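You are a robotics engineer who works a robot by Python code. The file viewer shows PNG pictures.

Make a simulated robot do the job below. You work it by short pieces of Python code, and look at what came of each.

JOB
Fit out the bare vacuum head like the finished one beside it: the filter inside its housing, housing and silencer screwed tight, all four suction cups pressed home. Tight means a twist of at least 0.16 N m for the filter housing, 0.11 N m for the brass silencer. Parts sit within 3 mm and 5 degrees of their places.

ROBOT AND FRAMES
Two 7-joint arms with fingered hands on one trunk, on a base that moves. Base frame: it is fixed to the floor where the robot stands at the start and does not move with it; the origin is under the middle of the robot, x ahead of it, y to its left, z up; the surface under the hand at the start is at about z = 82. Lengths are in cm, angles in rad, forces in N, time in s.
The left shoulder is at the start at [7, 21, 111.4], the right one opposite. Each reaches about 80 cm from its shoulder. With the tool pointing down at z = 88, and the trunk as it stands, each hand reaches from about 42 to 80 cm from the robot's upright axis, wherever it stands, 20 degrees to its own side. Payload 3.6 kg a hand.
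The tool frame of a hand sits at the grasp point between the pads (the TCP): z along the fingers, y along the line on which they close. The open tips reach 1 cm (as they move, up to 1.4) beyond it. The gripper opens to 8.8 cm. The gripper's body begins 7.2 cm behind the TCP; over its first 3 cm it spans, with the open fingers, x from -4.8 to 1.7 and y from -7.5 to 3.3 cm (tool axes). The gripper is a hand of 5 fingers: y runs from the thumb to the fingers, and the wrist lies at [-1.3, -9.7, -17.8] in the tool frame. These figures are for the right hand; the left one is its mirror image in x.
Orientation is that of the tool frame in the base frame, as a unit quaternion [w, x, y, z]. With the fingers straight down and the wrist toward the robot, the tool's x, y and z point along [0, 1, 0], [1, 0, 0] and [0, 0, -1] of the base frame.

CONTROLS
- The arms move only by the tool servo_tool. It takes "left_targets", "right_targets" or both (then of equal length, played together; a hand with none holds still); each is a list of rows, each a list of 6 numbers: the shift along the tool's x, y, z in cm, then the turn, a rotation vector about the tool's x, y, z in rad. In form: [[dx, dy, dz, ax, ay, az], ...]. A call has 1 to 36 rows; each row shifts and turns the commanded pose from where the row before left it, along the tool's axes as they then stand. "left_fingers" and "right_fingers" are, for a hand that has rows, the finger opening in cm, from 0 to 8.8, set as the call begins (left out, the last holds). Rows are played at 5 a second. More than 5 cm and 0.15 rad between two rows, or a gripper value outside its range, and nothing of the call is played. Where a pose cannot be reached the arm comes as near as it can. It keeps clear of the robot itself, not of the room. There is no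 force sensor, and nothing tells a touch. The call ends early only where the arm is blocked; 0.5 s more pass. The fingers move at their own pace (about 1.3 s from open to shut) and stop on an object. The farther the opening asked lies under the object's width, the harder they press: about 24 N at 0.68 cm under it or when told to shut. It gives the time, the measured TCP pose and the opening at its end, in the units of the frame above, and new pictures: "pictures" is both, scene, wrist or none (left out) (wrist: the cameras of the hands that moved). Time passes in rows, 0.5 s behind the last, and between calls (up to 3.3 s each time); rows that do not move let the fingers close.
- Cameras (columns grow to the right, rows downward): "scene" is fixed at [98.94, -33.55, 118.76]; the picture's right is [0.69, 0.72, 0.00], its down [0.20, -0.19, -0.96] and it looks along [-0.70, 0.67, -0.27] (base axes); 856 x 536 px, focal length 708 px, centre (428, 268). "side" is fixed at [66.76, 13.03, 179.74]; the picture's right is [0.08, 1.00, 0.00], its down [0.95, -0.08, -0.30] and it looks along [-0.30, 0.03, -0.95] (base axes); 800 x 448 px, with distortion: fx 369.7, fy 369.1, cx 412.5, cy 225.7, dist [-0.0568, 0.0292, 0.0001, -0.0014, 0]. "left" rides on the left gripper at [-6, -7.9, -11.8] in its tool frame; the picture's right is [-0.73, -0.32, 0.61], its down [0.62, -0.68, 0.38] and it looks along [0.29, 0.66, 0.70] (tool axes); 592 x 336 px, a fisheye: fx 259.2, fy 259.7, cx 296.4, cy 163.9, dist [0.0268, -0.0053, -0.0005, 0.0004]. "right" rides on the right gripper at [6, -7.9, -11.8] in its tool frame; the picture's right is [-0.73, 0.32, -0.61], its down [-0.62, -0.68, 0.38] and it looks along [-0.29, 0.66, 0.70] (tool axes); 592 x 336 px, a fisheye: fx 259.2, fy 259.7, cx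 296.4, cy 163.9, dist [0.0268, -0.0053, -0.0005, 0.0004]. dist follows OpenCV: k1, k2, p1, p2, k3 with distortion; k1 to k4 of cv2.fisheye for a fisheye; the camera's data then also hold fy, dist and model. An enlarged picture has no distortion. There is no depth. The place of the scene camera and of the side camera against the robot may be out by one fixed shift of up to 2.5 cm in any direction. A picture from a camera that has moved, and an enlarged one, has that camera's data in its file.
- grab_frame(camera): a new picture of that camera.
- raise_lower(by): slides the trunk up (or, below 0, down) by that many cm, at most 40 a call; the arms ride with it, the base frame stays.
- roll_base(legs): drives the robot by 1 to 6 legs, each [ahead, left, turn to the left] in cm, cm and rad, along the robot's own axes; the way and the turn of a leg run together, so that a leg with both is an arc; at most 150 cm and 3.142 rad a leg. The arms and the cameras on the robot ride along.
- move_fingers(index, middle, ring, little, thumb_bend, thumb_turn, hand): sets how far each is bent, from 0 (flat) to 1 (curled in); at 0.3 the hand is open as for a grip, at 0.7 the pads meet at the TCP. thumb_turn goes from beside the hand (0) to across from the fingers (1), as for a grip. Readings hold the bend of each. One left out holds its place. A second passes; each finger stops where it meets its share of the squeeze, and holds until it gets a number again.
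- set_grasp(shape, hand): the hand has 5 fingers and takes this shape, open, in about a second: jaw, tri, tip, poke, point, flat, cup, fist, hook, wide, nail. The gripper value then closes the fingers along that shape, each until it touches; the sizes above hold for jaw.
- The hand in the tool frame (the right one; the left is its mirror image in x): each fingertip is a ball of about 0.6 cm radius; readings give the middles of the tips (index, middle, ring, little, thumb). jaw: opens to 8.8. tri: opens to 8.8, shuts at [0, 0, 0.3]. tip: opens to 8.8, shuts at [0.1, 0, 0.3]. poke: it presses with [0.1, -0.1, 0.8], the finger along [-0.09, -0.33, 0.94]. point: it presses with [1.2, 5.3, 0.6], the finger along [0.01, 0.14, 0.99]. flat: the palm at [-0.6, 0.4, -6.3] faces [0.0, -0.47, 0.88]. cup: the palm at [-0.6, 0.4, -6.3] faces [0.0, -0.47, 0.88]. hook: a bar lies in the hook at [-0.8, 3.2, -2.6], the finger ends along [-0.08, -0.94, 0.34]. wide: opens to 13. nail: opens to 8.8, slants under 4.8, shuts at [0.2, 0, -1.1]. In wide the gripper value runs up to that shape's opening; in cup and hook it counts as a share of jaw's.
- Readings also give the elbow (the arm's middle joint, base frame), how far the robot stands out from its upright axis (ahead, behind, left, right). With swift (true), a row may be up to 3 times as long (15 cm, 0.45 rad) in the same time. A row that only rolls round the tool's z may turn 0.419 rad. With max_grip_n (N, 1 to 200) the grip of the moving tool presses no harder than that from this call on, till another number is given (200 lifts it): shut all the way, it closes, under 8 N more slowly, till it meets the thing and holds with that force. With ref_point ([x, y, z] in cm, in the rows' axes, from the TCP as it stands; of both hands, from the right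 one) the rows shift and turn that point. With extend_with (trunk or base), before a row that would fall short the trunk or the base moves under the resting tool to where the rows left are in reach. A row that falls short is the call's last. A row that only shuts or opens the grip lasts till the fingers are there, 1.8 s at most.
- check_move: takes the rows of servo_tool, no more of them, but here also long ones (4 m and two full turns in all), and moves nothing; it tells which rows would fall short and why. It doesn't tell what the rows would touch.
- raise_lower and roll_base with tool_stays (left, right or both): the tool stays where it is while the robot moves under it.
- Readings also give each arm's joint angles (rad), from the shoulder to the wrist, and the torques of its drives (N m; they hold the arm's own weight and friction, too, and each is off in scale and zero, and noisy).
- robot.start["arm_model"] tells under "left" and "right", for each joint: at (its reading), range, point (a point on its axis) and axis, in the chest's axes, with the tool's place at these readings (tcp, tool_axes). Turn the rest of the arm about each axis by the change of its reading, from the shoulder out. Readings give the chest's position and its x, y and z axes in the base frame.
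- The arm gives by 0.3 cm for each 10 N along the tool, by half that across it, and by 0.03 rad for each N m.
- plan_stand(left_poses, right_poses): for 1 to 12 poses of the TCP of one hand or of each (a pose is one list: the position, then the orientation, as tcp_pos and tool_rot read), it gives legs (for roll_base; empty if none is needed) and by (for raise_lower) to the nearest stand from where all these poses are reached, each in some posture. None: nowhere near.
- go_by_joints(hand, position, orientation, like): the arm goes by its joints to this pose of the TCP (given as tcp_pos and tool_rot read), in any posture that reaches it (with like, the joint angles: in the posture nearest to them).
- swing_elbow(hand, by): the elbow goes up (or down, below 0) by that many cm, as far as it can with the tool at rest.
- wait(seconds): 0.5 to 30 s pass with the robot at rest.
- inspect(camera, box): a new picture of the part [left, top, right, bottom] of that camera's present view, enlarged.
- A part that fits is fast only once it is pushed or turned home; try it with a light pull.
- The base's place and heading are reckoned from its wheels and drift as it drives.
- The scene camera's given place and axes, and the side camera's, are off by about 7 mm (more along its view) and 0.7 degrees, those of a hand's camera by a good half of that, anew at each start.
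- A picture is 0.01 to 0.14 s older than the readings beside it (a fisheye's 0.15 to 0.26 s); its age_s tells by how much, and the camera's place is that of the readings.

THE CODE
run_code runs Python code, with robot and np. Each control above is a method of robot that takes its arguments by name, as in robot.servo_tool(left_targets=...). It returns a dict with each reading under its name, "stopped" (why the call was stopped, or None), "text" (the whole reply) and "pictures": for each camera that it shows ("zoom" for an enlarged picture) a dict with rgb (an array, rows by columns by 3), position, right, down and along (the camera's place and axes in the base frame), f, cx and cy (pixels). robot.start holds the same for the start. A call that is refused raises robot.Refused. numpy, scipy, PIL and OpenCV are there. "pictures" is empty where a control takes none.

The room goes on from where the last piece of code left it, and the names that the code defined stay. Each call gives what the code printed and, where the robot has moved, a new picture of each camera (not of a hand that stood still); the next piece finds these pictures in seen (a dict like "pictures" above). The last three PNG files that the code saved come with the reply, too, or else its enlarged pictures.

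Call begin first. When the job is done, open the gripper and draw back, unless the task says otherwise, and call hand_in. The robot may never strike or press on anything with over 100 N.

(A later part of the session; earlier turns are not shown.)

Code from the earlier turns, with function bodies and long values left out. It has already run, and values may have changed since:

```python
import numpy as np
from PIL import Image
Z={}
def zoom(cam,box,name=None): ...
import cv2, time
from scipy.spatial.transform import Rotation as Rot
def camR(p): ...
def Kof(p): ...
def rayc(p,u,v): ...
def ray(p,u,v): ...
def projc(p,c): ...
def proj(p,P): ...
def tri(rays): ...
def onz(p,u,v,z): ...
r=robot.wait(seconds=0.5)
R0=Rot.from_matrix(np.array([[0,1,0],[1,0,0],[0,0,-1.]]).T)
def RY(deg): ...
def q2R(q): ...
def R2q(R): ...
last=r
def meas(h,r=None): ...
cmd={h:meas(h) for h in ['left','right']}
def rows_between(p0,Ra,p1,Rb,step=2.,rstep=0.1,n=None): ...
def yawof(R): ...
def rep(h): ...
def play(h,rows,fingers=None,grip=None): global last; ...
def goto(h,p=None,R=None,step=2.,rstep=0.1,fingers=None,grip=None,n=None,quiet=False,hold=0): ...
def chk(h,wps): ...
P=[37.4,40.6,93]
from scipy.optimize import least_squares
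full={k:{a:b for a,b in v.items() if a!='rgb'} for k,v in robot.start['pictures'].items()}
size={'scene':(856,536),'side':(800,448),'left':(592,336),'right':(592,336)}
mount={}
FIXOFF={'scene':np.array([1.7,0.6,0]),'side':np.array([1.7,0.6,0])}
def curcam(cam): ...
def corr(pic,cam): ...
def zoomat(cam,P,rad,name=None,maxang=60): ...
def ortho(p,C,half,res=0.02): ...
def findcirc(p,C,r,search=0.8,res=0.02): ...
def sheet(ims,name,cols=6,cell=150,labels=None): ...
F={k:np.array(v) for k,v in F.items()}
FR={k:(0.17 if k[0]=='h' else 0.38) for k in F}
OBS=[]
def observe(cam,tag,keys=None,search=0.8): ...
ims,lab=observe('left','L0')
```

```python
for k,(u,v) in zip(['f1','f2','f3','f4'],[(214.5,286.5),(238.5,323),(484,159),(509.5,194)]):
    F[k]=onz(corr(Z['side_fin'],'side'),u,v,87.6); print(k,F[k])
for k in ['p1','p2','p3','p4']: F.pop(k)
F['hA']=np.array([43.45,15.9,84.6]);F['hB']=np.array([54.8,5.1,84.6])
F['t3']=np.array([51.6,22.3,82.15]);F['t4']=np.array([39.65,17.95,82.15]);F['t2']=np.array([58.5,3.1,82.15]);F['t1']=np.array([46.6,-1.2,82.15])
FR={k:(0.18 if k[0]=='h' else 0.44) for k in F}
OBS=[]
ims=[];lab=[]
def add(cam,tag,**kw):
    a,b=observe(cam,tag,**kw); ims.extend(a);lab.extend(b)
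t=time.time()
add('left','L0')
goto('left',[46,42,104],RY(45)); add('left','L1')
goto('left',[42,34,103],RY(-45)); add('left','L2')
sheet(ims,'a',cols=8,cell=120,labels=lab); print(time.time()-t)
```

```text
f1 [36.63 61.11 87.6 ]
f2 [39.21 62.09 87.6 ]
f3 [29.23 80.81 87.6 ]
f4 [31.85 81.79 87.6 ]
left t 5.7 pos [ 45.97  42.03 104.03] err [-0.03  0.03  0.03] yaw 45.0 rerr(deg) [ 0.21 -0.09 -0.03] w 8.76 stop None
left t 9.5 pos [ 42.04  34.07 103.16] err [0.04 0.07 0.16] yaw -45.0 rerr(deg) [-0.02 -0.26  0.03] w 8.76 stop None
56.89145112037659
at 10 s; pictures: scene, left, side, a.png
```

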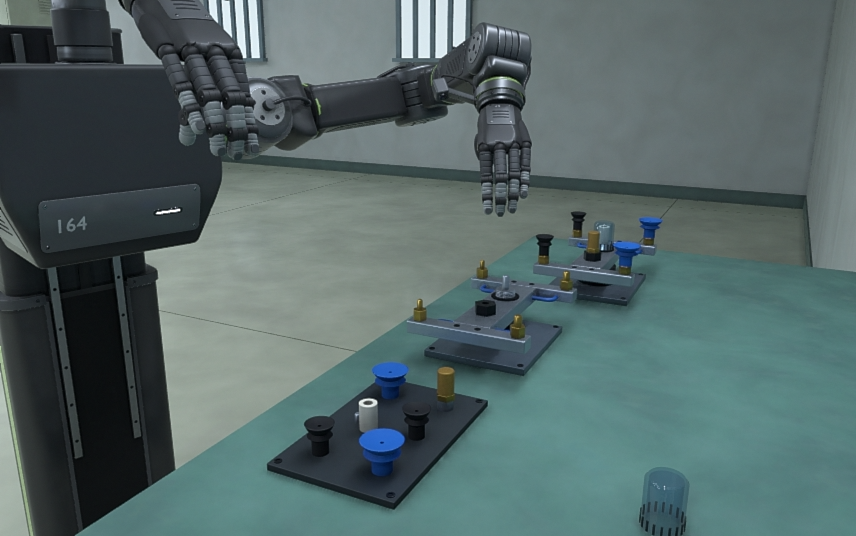

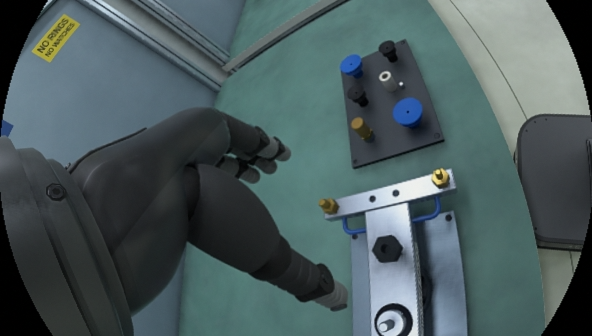

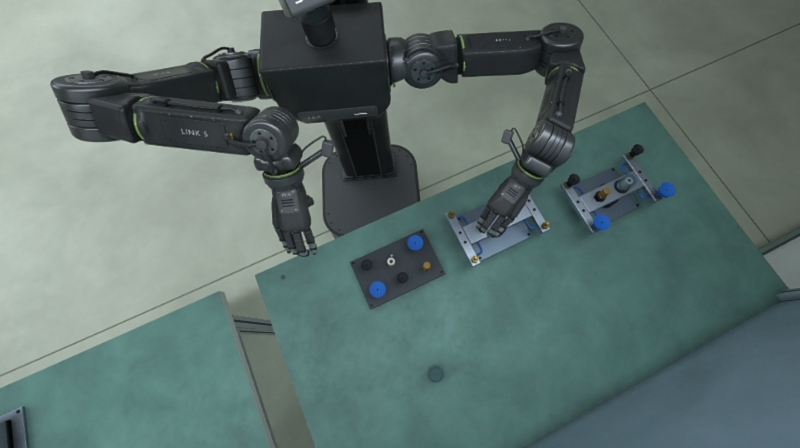

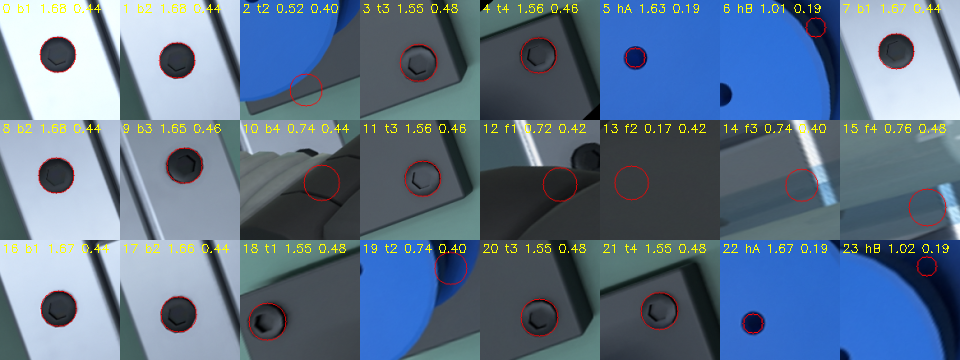

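```python
F['hA']=np.array([43.45,15.9,85.3]);F['hB']=np.array([54.8,5.1,85.3]);FR['hA']=FR['hB']=0.19
for k in F:
    if k[0]=='t': FR[k]=0.46
ims=[];lab=[]
t=time.time()
goto('left',[46,50,106],RY(-60)); add('left','L3')
goto('left',[40,56,106],RY(20)); add('left','L4')
goto('left',[46,44,104],RY(90)); add('left','L5')
goto('left',[55,24,100],RY(0)); add('left','L6')
sheet(ims,'a',cols=8,cell=120,labels=lab); print(time.time()-t)
```

```text
left t 12.2 pos [ 46.07  50.21 106.18] err [0.07 0.21 0.18] yaw -60.2 rerr(deg) [-0.03  0.11 -0.2 ] w 8.76 stop None
left t 15.4 pos [ 39.79  56.   106.16] err [-0.21 -0.    0.16] yaw 19.8 rerr(deg) [-0.32 -0.06 -0.21] w 8.76 stop None
left t 18.5 pos [ 45.8   43.86 104.03] err [-0.2  -0.14  0.03] yaw 89.7 rerr(deg) [ 0.    0.11 -0.34] w 8.76 stop None
left t 22.1 pos [ 54.72  24.07 100.14] err [-0.28  0.07  0.14] yaw 0.0 rerr(deg) [ 0.08  0.24 -0.  ] w 8.76 stop None
65.60370397567749
at 22 s; pictures: scene, left, side, a.png
```

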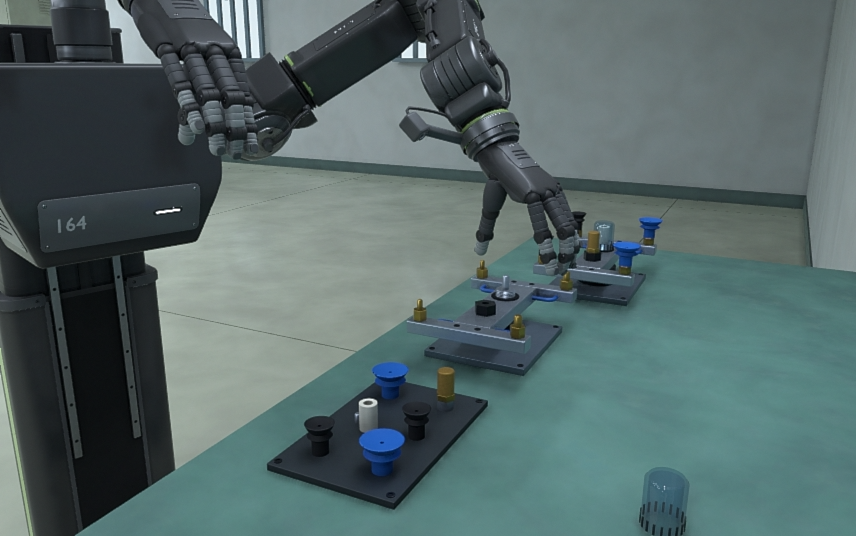

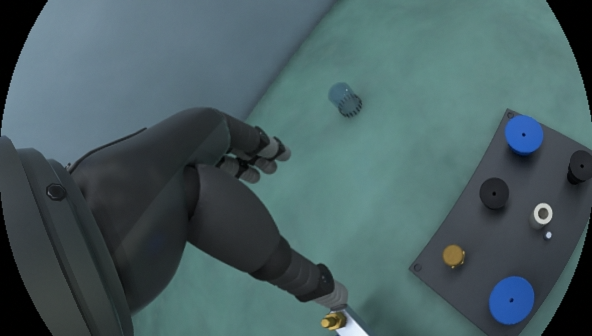

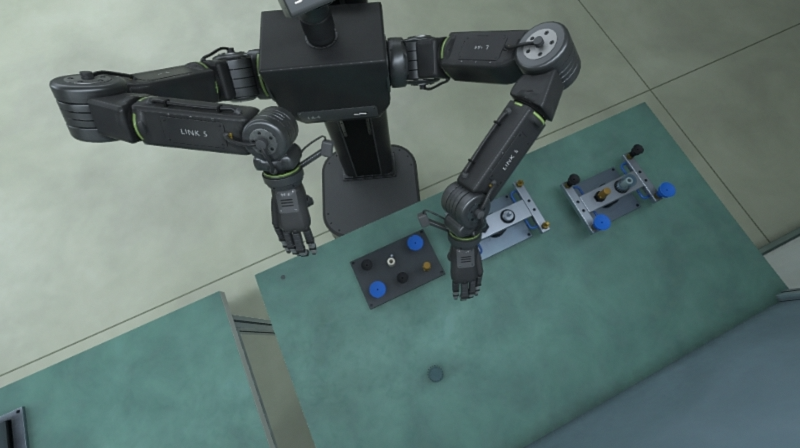

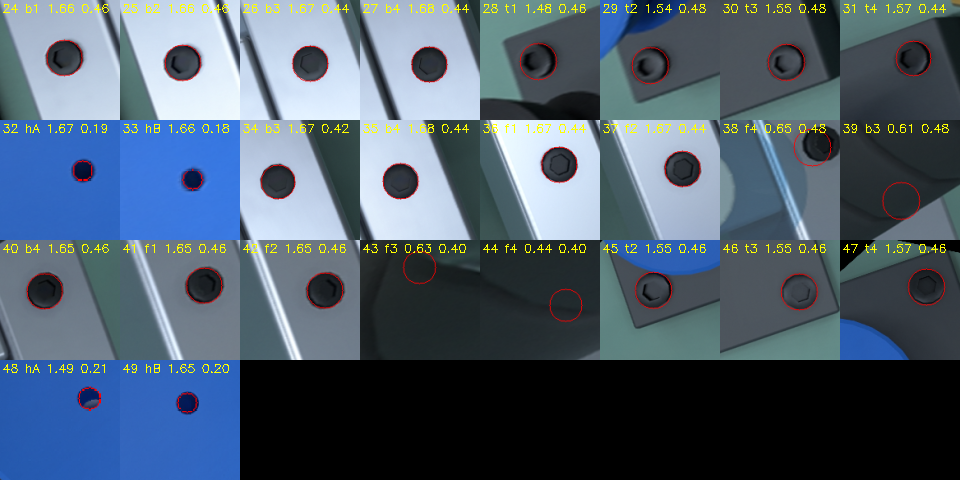

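```python
ims=[];lab=[]
t=time.time()
for i in range(3):
    last=robot.wait(seconds=1); rep('left')
goto('left',hold=2)
goto('left',[52,18,102],RY(-70)); add('left','L7')
goto('left',[56,20,102],RY(50)); add('left','L8')
goto('left',[30,45,118],RY(0)); 
add('scene','S'); add('side','D')
sheet(ims,'a',cols=8,cell=120,labels=lab); print(time.time()-t)
```

```text
left t 23.1 pos [ 54.72  24.08 100.17] err [-0.28  0.08  0.17] yaw 0.0 rerr(deg) [ 0.    0.16 -0.  ] w 8.76 stop None
left t 24.1 pos [ 54.72  24.07 100.16] err [-0.28  0.07  0.16] yaw 0.0 rerr(deg) [ 0.    0.16 -0.  ] w 8.76 stop None
left t 25.1 pos [ 54.72  24.08 100.16] err [-0.28  0.08  0.16] yaw 0.0 rerr(deg) [ 0.    0.16 -0.  ] w 8.76 stop None
left t 25.8 pos [ 54.72  24.08 100.16] err [-0.28  0.08  0.16] yaw 0.0 rerr(deg) [ 0.    0.16 -0.  ] w 8.76 stop None
left t 28.9 pos [ 51.92  17.9  102.31] err [-0.08 -0.1   0.31] yaw -70.2 rerr(deg) [ 0.27 -0.19 -0.19] w 8.76 stop None
left t 33.4 pos [ 55.61  20.03 102.08] err [-0.39  0.03  0.08] yaw 43.9 rerr(deg) [-0.52 -0.42 -6.05] w 8.76 stop None
left t 37.9 pos [ 32.32  47.85 117.83] err [ 2.32  2.85 -0.17] yaw -6.2 rerr(deg) [-0.49 -0.65 -6.16] w 8.76 stop None
104.33016419410706
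at 38 s; pictures: scene, left, side, a.png
```

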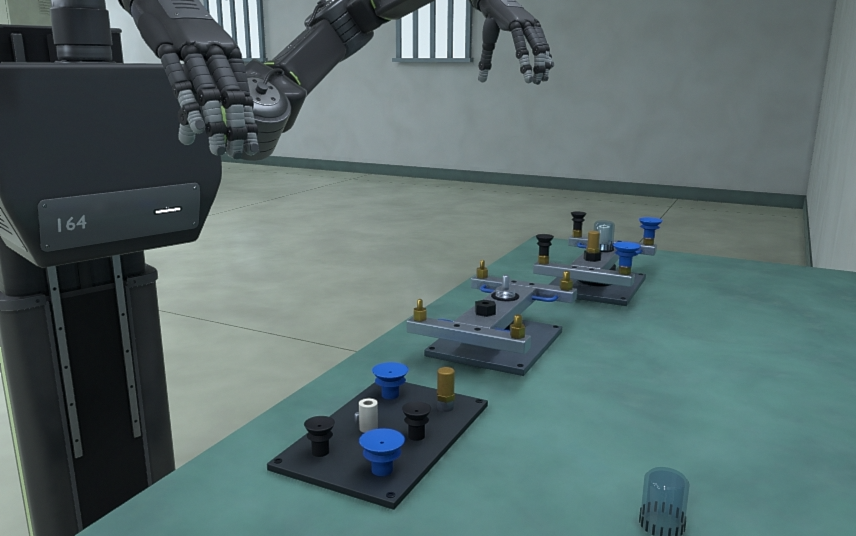

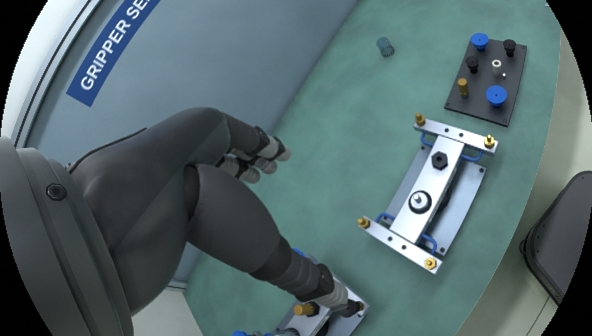

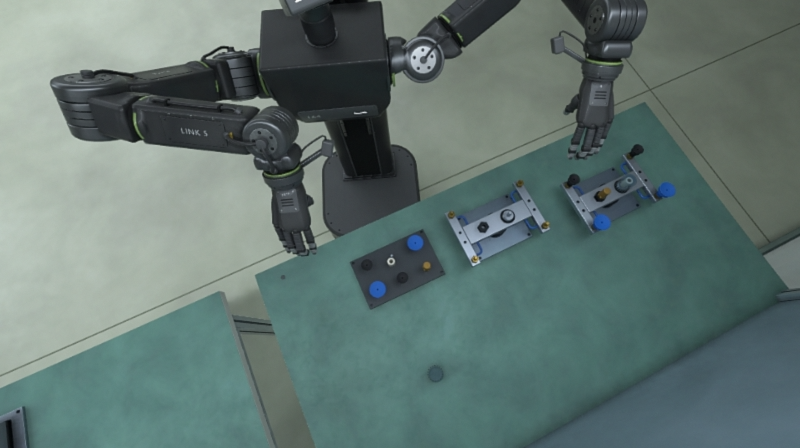

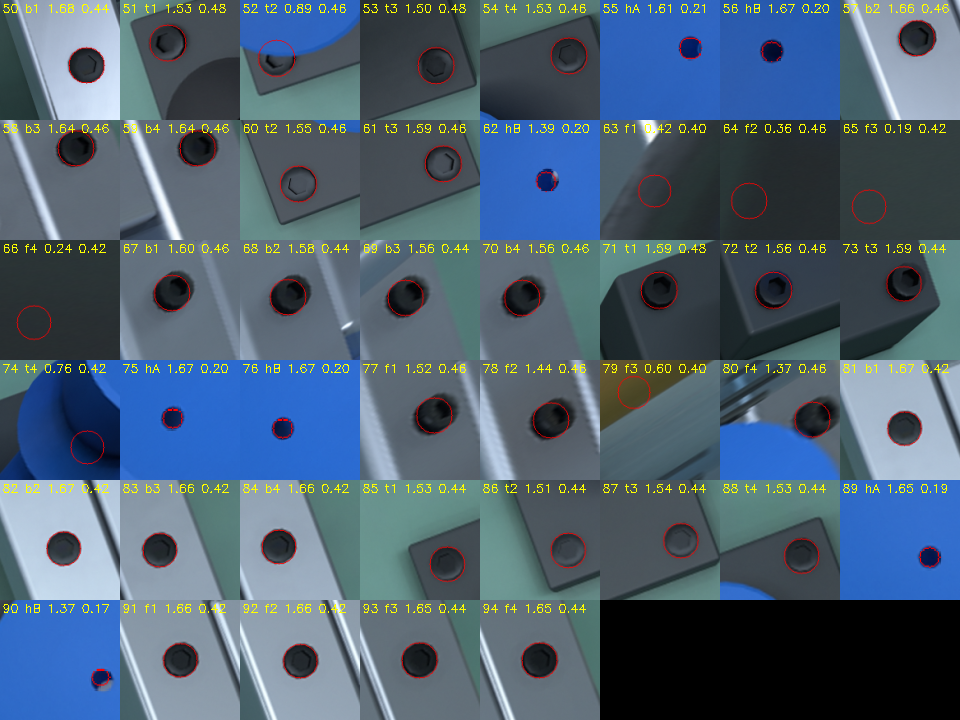

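```python
def sync(h): cmd[h]=meas(h)
sync('left')
def apply_cal(raw,cam,x):
    q=dict(raw); M=camR(raw)
    q['position']=np.array(raw['position'])+M@x[3:6]; M2=M@Rot.from_rotvec(x[:3]).as_matrix()
    q['right'],q['down'],q['along']=M2.T; return q
def bundle(obs,sp=0.05,sr=0.0015,verbose=True,sig=0.0006):
    cams=sorted({o['cam'] for o in obs}); ks=sorted({o['k'] for o in obs}); tags=sorted({o['tag'] for o in obs if o['cam'] in mount})
    nc,nk=len(cams)*6,len(ks)*3
    pre=[(camR(o['raw']),np.array(o['raw']['position']),rayc(o['raw'],*o['uv'])) for o in obs]
    def res(x,detail=False):
        out=[]
        for o,(M,pos,d) in zip(obs,pre):
            c=x[cams.index(o['cam'])*6:][:6].copy(); P=x[nc+ks.index(o['k'])*3:][:3]
            if o['cam'] in mount: c=c+x[nc+nk+tags.index(o['tag'])*6:][:6]
            v=Rot.from_rotvec(c[:3]).inv().apply(M.T@(P-pos)-c[3:]); n=np.linalg.norm(v)
            s=sig*(0.3 if o['cam']=='scene' else 0.5 if o['cam']=='side' else 1)
            out.append((v/n-d)*n if detail else (v/n-d)/s)
        if detail: return np.array(out)
        pr=[]
        for i,c in enumerate(cams): pr+=list(x[i*6:i*6+6]/(np.array([.008]*3+[.4]*3) if c in mount else np.array([.015]*3+[2.]*3)))
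        pr+=list((x[nc+nk:].reshape(-1,6)/np.array([sr]*3+[sp]*3)).ravel())
        return np.r_[np.ravel(out),pr]
    x0=np.r_[np.zeros(nc),np.ravel([F[k] for k in ks]),np.zeros(len(tags)*6)]
    s=least_squares(res,x0,x_scale='jac'); x=s.x
    sd=np.sqrt(np.diag(np.linalg.inv(s.jac.T@s.jac)))
    cal={c:x[i*6:i*6+6] for i,c in enumerate(cams)}; pts={k:x[nc+i*3:][:3] for i,k in enumerate(ks)}
    if verbose:
        print('cost',2*s.cost,'n',len(obs)*2)
        for i,c in enumerate(cams): print(c,np.degrees(cal[c][:3]),cal[c][3:],'sd',np.degrees(sd[i*6:i*6+3]),sd[i*6+3:i*6+6])
        for i,k in enumerate(ks): print(k,pts[k],sd[nc+i*3:][:3])
        for i,t in enumerate(tags): v=x[nc+nk+i*6:][:6]; print(t,np.degrees(v[:3]),v[3:])
        e=np.linalg.norm(res(x,True),axis=1); print('res cm',np.round(e,3).tolist())
    return cal,pts
good=[o for o in OBS if o['sc']>1.45]
cal,pts=bundle(good)
for tag in sorted({o['tag'] for o in OBS if o['cam']=='left'}):
    oo=[o for o in OBS if o['tag']==tag]; p,R=oo[0]['pose']
    print(tag,R.inv().apply(oo[0]['raw']['position']-p), np.ptp([o['raw']['position'] for o in oo],axis=0), np.degrees(Rot.from_matrix(mount['left'][1].T@R.inv().as_matrix()@camR(oo[0]['raw'])).as_rotvec()))
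```

```text
cost 514.5242944662472 n 142
left [-0.24 -0.07 -0.09] [-0.04 -0.28  0.3 ] sd [0.09 0.08 0.09] [0.24 0.15 0.27]
scene [-0.67 -0.08 -0.37] [ 2.11 -1.45 -0.23] sd [0.12 0.11 0.14] [0.18 0.41 0.22]
side [0.17 0.45 0.5 ] [-0.14  1.4  -1.74] sd [0.29 0.16 0.09] [0.28 0.51 0.39]
b1 [42.52 28.19 88.29] [0.03 0.03 0.39]
b2 [45.15 29.15 88.3 ] [0.03 0.03 0.39]
b3 [35.26 48.02 88.2 ] [0.04 0.04 0.39]
b4 [37.91 49.01 88.2 ] [0.04 0.04 0.39]
f1 [36.57 61.64 88.03] [0.06 0.06 0.39]
f2 [39.2  62.73 87.86] [0.06 0.07 0.39]
f3 [ 67.68  14.35 178.8 ] [1483.64 2606.56 3512.47]
f4 [ 36.87  73.38 100.39] [1348384.42 2576901.85 3424630.79]
hA [43.53 16.33 85.97] [0.04 0.04 0.39]
hB [54.85  5.56 86.02] [0.06 0.06 0.39]
t1 [46.82 -0.74 83.1 ] [0.07 0.07 0.39]
t2 [58.52  3.49 83.17] [0.07 0.07 0.39]
t3 [51.58 22.64 83.12] [0.04 0.04 0.39]
t4 [39.9  18.44 83.08] [0.04 0.04 0.39]
L0 [ 0.02 -0.08  0.12] [0.01 0.03 0.08]
L1 [0.14 0.33 0.15] [ 0.08  0.02 -0.03]
L2 [0.   0.07 0.17] [-0.01  0.08 -0.01]
L3 [ 0.24 -0.09 -0.27] [-0.01 -0.13 -0.01]
L4 [0.14 0.02 0.33] [-0.08  0.04 -0.02]
L5 [ 0.11  0.03 -0.  ] [ 0.02 -0.06  0.01]
L6 [-0.21 -0.16 -0.36] [-0.1  -0.07 -0.12]
L7 [-0.75 -0.4  -0.67] [0.04 0.03 0.08]
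L8 [0.3  0.29 0.52] [0.04 0.05 0.03]
res cm [0.012, 0.013, 0.016, 0.024, 0.017, 0.01, 0.009, 0.034, 0.036, 0.013, 0.006, 0.052, 0.007, 0.023, 0.006, 0.038, 0.013, 0.018, 0.025, 0.048, 0.018, 0.01, 0.042, 0.026, 0.04, 0.043, 0.036, 0.063, 0.01, 0.008, 0.025, 0.025, 0.064, 0.014, 0.019, 0.026, 0.005, 0.058, 0.068, 0.032, 0.029, 0.018, 0.072, 0.015, 0.021, 0.039, 0.053, 0.015, 0.012, 0.009, 0.018, 0.029, 0.01, 0.005, 0.006, 0.009, 0.023, 0.055, 0.039, 0.028, 0.066, 0.054, 0.081, 0.018, 0.036, 0.022, 0.022, 0.083, 0.069, 0.0, 0.0]
L0 [ -5.92  -7.85 -11.83] [0. 0. 0.] [0.1  0.16 0.01]
L1 [ -5.93  -7.82 -11.91] [0. 0. 0.] [-0.04  0.05  0.02]
L2 [ -5.91  -7.75 -11.86] [0. 0. 0.] [-0.08  0.02  0.08]
L3 [ -6.05  -7.89 -11.73] [0. 0. 0.] [ 0.06  0.04 -0.08]
L4 [ -5.96  -7.73 -11.87] [0. 0. 0.] [ 0.13 -0.02 -0.02]
L5 [ -6.09  -7.79 -11.8 ] [0. 0. 0.] [ 0.13  0.07 -0.08]
L6 [ -5.98  -7.64 -11.78] [0. 0. 0.] [0.   0.03 0.06]
L7 [ -5.91  -7.94 -11.69] [0. 0. 0.] [ 0.14  0.12 -0.05]
L8 [ -5.85  -7.83 -11.85] [0. 0. 0.] [ 0.14  0.12 -0.02]
at 38 s; pictures: none, as the robot has not moved
```

```python
def settle(s=0.6):
    global last
    last=robot.wait(seconds=s)
_play=play
def play(h,rows,fingers=None,grip=None):
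    ok=_play(h,rows,fingers,grip)
    p,R=meas(h)
    if np.linalg.norm(p-cmd[h][0])>0.7 or (R*cmd[h][1].inv()).magnitude()>0.03 or 'short' in last['text']:
        print('DEVIATION',p-cmd[h][0],[l for l in last['text'].split('\n') if 'short' in l or 'reach' in l]); sync(h); return False
    return ok
OBS_old=OBS; OBS=[o for o in OBS_old if o['cam'] not in mount]
for k in ['f3','f4']: F.pop(k)
OBS=[o for o in OBS if o['k'] in F]
POSE={}
def calpose(h,tag,p,yaw,keys=None):
    goto(h,p,RY(yaw) if np.isscalar(yaw) else yaw,quiet=True); settle(0.8); rep(h); POSE[tag]=(cmd[h],meas(h),last[h+'_joint angles'],last['chest position'],last['chest axes']); add(h,tag,keys=keys)
ims=[];lab=[]
t=time.time()
calpose('left','L1',[46,50,106],-60)
calpose('left','L2',[40,56,106],20)
calpose('left','L3',[46,44,104],80)
calpose('left','L4',[46,42,104],30)
calpose('left','L5',[42,42,101],-20)
sheet(ims,'a',cols=10,cell=100,labels=lab); print(time.time()-t)
```

```text
left t 41.3 pos [ 45.71  50.18 105.84] err [-0.29  0.18 -0.16] yaw -59.9 rerr(deg) [0.18 0.64 0.13] w 8.76 stop None
left t 45.3 pos [ 39.85  55.9  106.02] err [-0.15 -0.1   0.02] yaw 20.1 rerr(deg) [0.16 0.03 0.11] w 8.76 stop None
left t 48.8 pos [ 45.83  43.99 103.78] err [-0.17 -0.01 -0.22] yaw 80.0 rerr(deg) [0.06 0.69 0.02] w 8.76 stop None
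left t 51.9 pos [ 45.91  41.76 103.86] err [-0.09 -0.24 -0.14] yaw 30.0 rerr(deg) [ 0.19  0.55 -0.  ] w 8.76 stop None
left t 54.9 pos [ 41.93  41.98 100.98] err [-0.07 -0.02 -0.02] yaw -20.2 rerr(deg) [ 0.03  0.16 -0.2 ] w 8.76 stop None
83.2981538772583
at 55 s; pictures: scene, left, side, a.png
```

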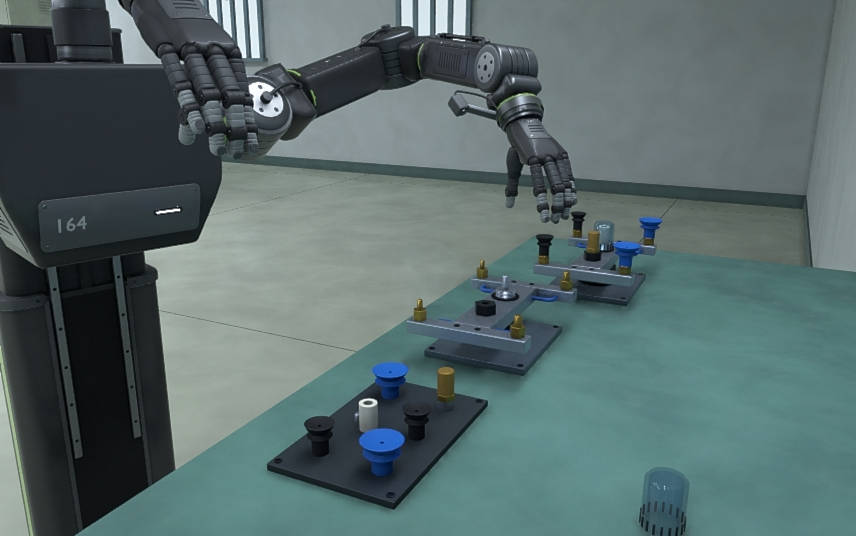

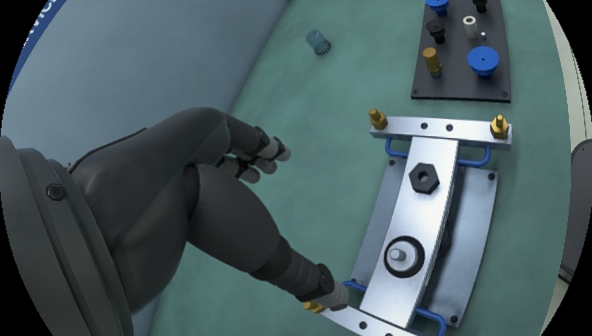

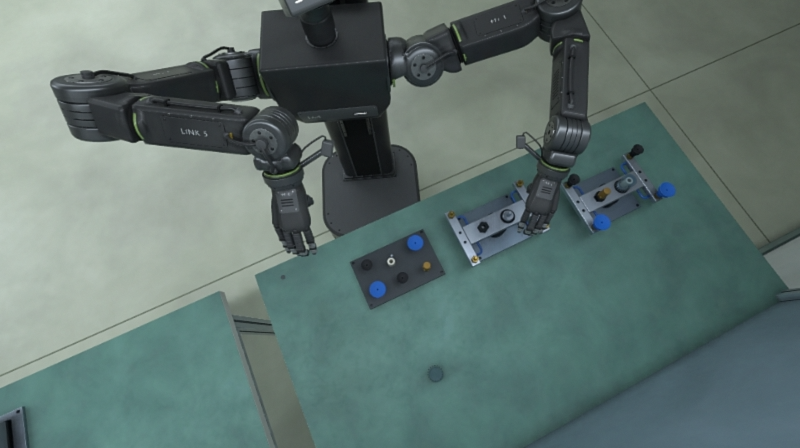

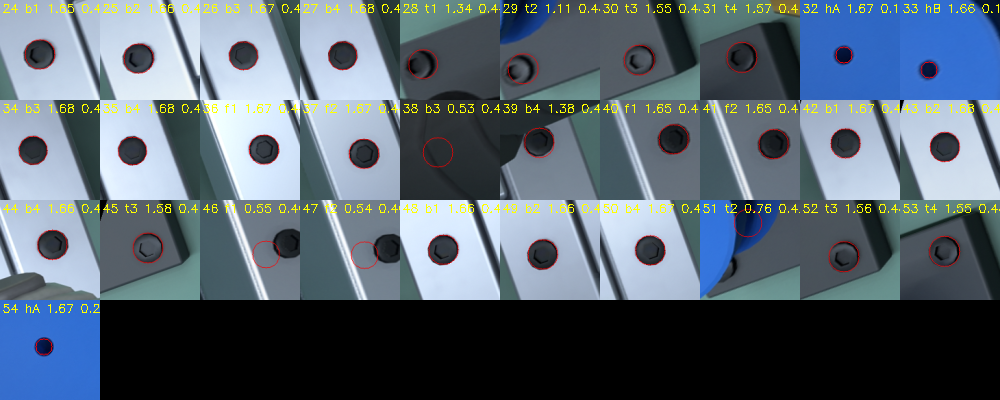

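```python
ims=[];lab=[]
calpose('left','L6',[42,34,103],-45)
calpose('left','L7',[55,24,100],0)
calpose('left','L8',[52,18,102],-70)
calpose('left','L9',[56,24,102],35)
sheet(ims,'a',cols=10,cell=100,labels=lab)
good=[o for o in OBS if o['sc']>1.45]
cal,pts=bundle(good)
for tag in POSE:
    oo=[o for o in OBS if o['tag']==tag]; p,R=oo[0]['pose']
    print(tag,R.inv().apply(oo[0]['raw']['position']-p), np.degrees(Rot.from_matrix(mount['left'][1].T@R.inv().as_matrix()@camR(oo[0]['raw'])).as_rotvec()))
```

```text
left t 57.3 pos [ 42.07  34.07 103.02] err [0.07 0.07 0.02] yaw -45.1 rerr(deg) [ 0.04  0.51 -0.08] w 8.76 stop None
left t 60.4 pos [54.98 24.09 99.92] err [-0.02  0.09 -0.08] yaw -0.2 rerr(deg) [ 0.41  0.41 -0.16] w 8.76 stop None
left t 64.2 pos [ 51.79  17.84 101.76] err [-0.21 -0.16 -0.24] yaw -70.1 rerr(deg) [ 0.28  0.4  -0.08] w 8.76 stop None
left t 69.3 pos [ 55.88  23.9  101.88] err [-0.12 -0.1  -0.12] yaw 34.9 rerr(deg) [ 0.11  0.2  -0.13] w 8.76 stop None
cost 23.73845257489505 n 128
left [-0.04  0.19 -0.01] [-0.08 -0.2   0.32] sd [0.09 0.1  0.11] [0.24 0.16 0.27]
scene [-0.41  0.04 -0.3 ] [ 1.86 -1.06 -0.04] sd [0.13 0.11 0.16] [0.19 0.42 0.24]
side [-0.06 -0.06  0.71] [ 0.74  0.9  -1.66] sd [0.3  0.18 0.1 ] [0.3  0.52 0.4 ]
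b1 [42.42 28.17 88.31] [0.04 0.04 0.39]
b2 [45.05 29.12 88.3 ] [0.04 0.04 0.39]
b3 [35.28 47.92 88.3 ] [0.04 0.04 0.39]
b4 [37.91 48.87 88.31] [0.04 0.04 0.39]
f1 [36.84 61.24 88.32] [0.06 0.06 0.39]
f2 [39.47 62.19 88.31] [0.06 0.07 0.4 ]
hA [43.42 16.3  85.98] [0.05 0.05 0.39]
hB [54.76  5.52 85.99] [0.07 0.07 0.39]
t1 [46.74 -0.78 83.13] [0.07 0.08 0.39]
t2 [58.38  3.44 83.14] [0.07 0.07 0.39]
t3 [51.45 22.6  83.12] [0.04 0.04 0.39]
t4 [39.8  18.39 83.11] [0.05 0.05 0.39]
L1 [ 0.09  0.04 -0.03] [ 0.   -0.04 -0.01]
L2 [-0.01 -0.03  0.03] [-0.02  0.01  0.  ]
L3 [-0.02 -0.02  0.  ] [-0.01  0.01 -0.  ]
L4 [-0.08  0.06 -0.04] [ 0.05  0.04 -0.01]
L5 [ 0.02 -0.06  0.01] [-0.05 -0.01  0.02]
L6 [-0.05  0.01  0.05] [0.01 0.05 0.01]
L7 [ 0.03 -0.06  0.01] [ 0.02 -0.    0.08]
L8 [ 0.01  0.03 -0.01] [ 0.01 -0.02 -0.05]
L9 [ 0.01  0.03 -0.03] [-0.01 -0.03 -0.03]
res cm [0.002, 0.001, 0.001, 0.004, 0.0, 0.001, 0.002, 0.004, 0.002, 0.002, 0.005, 0.003, 0.004, 0.004, 0.001, 0.007, 0.002, 0.006, 0.006, 0.006, 0.001, 0.006, 0.003, 0.001, 0.001, 0.01, 0.007, 0.005, 0.006, 0.001, 0.003, 0.002, 0.002, 0.003, 0.003, 0.001, 0.003, 0.012, 0.004, 0.001, 0.001, 0.005, 0.006, 0.003, 0.006, 0.006, 0.003, 0.002, 0.01, 0.007, 0.005, 0.007, 0.01, 0.008, 0.006, 0.003, 0.004, 0.0, 0.013, 0.01, 0.006, 0.007, 0.011, 0.007]
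L1 [ -5.77  -7.82 -11.76] [ 0.02 -0.12  0.16]
L2 [ -5.98  -7.8  -11.72] [ 0.08  0.1  -0.03]
L3 [ -6.09  -8.02 -11.88] [ 0.08  0.09 -0.06]
L4 [ -5.86  -7.69 -11.9 ] [0.14 0.06 0.01]
L5 [ -5.93  -7.87 -11.74] [0.06 0.13 0.04]
L6 [ -5.91  -7.84 -11.79] [-0.    0.03  0.07]
L7 [ -6.07  -7.85 -11.94] [ 0.02  0.12 -0.01]
L8 [ -5.69  -7.86 -11.88] [ 0.06 -0.04 -0.06]
L9 [ -6.06  -7.82 -11.75] [ 0.07 -0.01 -0.01]
at 69 s; pictures: scene, left, side, a.png
```

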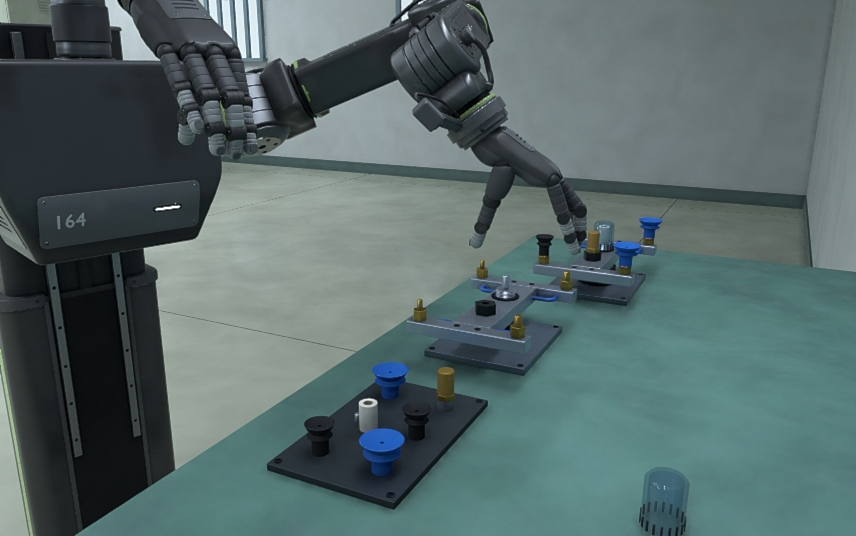

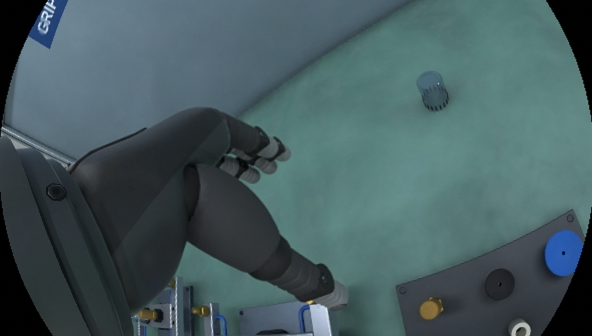

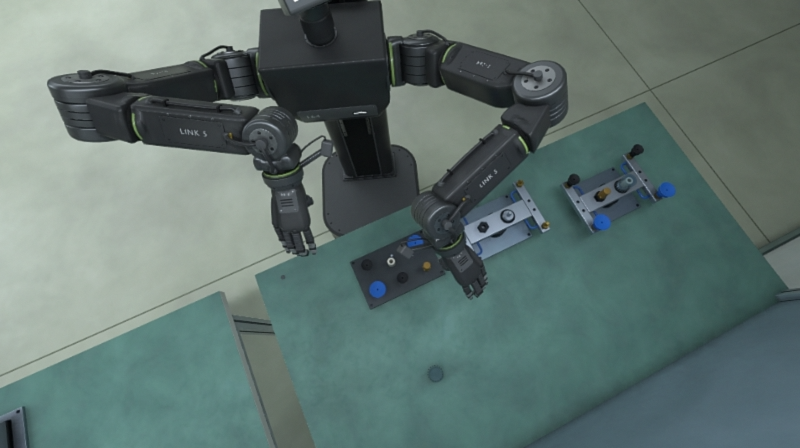

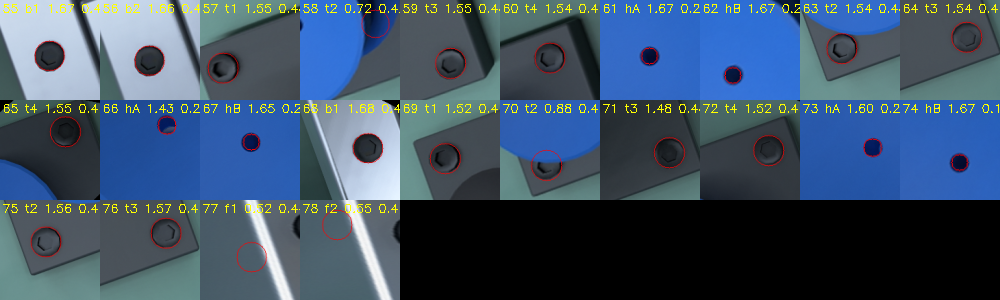

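```python
F.update(pts)
def calraw(raw,cam): return apply_cal(raw,cam,cal.get(cam,np.zeros(6)))
def corr(pic,cam): return calraw(pic,cam)
def curcam(cam):
    c=dict(full[cam])
    if cam in mount:
        p,R=meas(cam); c['position']=p+R.apply(mount[cam][0]); M=R.as_matrix()@mount[cam][1]
        c['right'],c['down'],c['along']=M.T
    return calraw(c,cam)
ims=[];lab=[]
def RT(yaw,ax=0,ay=0): return RY(yaw)*Rot.from_rotvec(np.radians([ax,ay,0]))
t=time.time()
calpose('left','L10',[42,42,106],RT(-20,-35,0))
calpose('left','L11',[42,42,104],RT(-20,25,0))
calpose('left','L12',[42,36,106],RT(-20,0,-30))
calpose('left','L13',[42,36,104],RT(-20,0,30))
sheet(ims,'a',cols=10,cell=100,labels=lab); print(time.time()-t)
```

```text
left t 73.0 pos [ 41.95  41.88 105.89] err [-0.05 -0.12 -0.11] yaw -19.9 rerr(deg) [-0.    0.24  0.09] w 8.76 stop None
left t 78.0 pos [ 41.87  41.92 103.88] err [-0.13 -0.08 -0.12] yaw -20.0 rerr(deg) [0.05 0.29 0.06] w 8.76 stop None
left t 81.5 pos [ 41.9   35.81 105.98] err [-0.1  -0.19 -0.02] yaw -20.1 rerr(deg) [ 0.09  0.34 -0.08] w 8.76 stop None
left t 85.1 pos [ 41.87  35.84 103.87] err [-0.13 -0.16 -0.13] yaw -19.9 rerr(deg) [0.17 0.25 0.09] w 8.76 stop None
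82.63026237487793
at 85 s; pictures: scene, left, side, a.png
```

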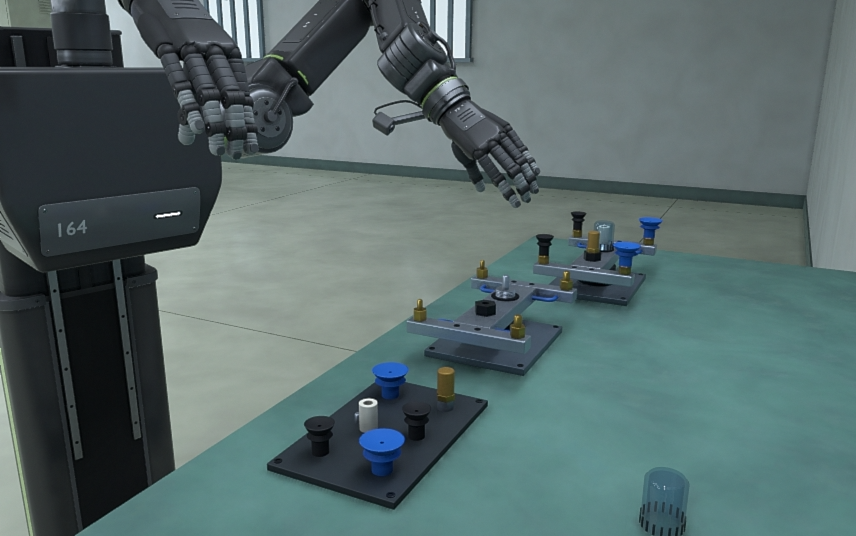

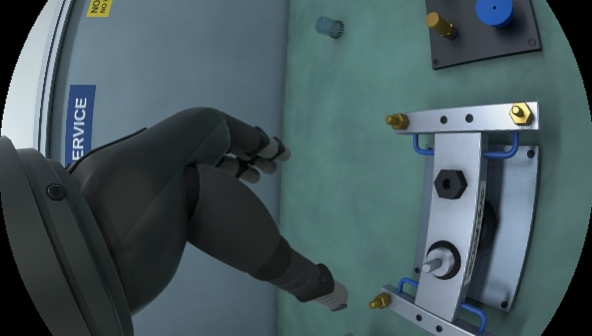

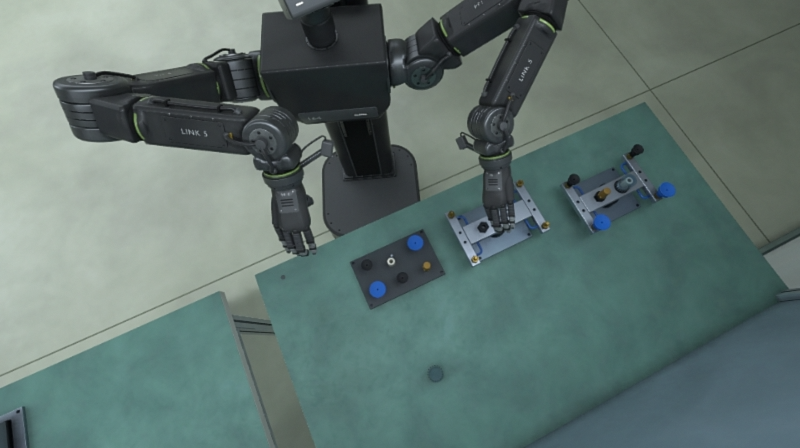

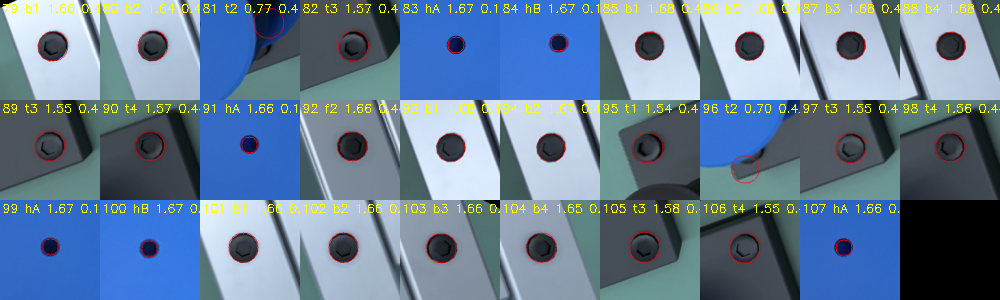

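```python
goto('left',[38,48,112],RY(0))
ims=[];lab=[]
sync('right')
t=time.time()
calpose('right','R1',[50,-2,104],20)
calpose('right','R2',[48,12,104],70)
calpose('right','R3',[50,10,104],RT(45,-30,0))
calpose('right','R4',[52,4,103],RT(100,0,-20))
calpose('right','R5',[58,-6,104],-20)
sheet(ims,'a',cols=10,cell=100,labels=lab); print(time.time()-t)
```

```text
left t 87.2 pos [ 37.76  47.79 111.76] err [-0.24 -0.21 -0.24] yaw -0.3 rerr(deg) [-0.32  0.32 -0.32] w 8.76 stop None
right t 90.4 pos [ 49.94  -2.03 104.  ] err [-0.06 -0.03  0.  ] yaw 19.8 rerr(deg) [ 0.03 -0.16 -0.21] w 8.77 stop None
right t 93.6 pos [ 48.16  12.02 104.  ] err [0.16 0.02 0.  ] yaw 69.9 rerr(deg) [ 0.32 -0.17 -0.15] w 8.77 stop None
right t 96.2 pos [ 50.22   9.97 103.94] err [ 0.22 -0.03 -0.06] yaw 45.1 rerr(deg) [ 0.01 -0.26  0.01] w 8.77 stop None
right t 99.7 pos [ 51.91   4.04 103.14] err [-0.09  0.04  0.14] yaw 100.1 rerr(deg) [ 0.22 -0.1   0.05] w 8.77 stop None
right t 105.4 pos [ 57.82  -5.9  104.01] err [-0.18  0.1   0.01] yaw -19.8 rerr(deg) [ 0.29 -0.22  0.21] w 8.77 stop None
119.88546657562256
at 105 s; pictures: scene, right, left, side, a.png
```

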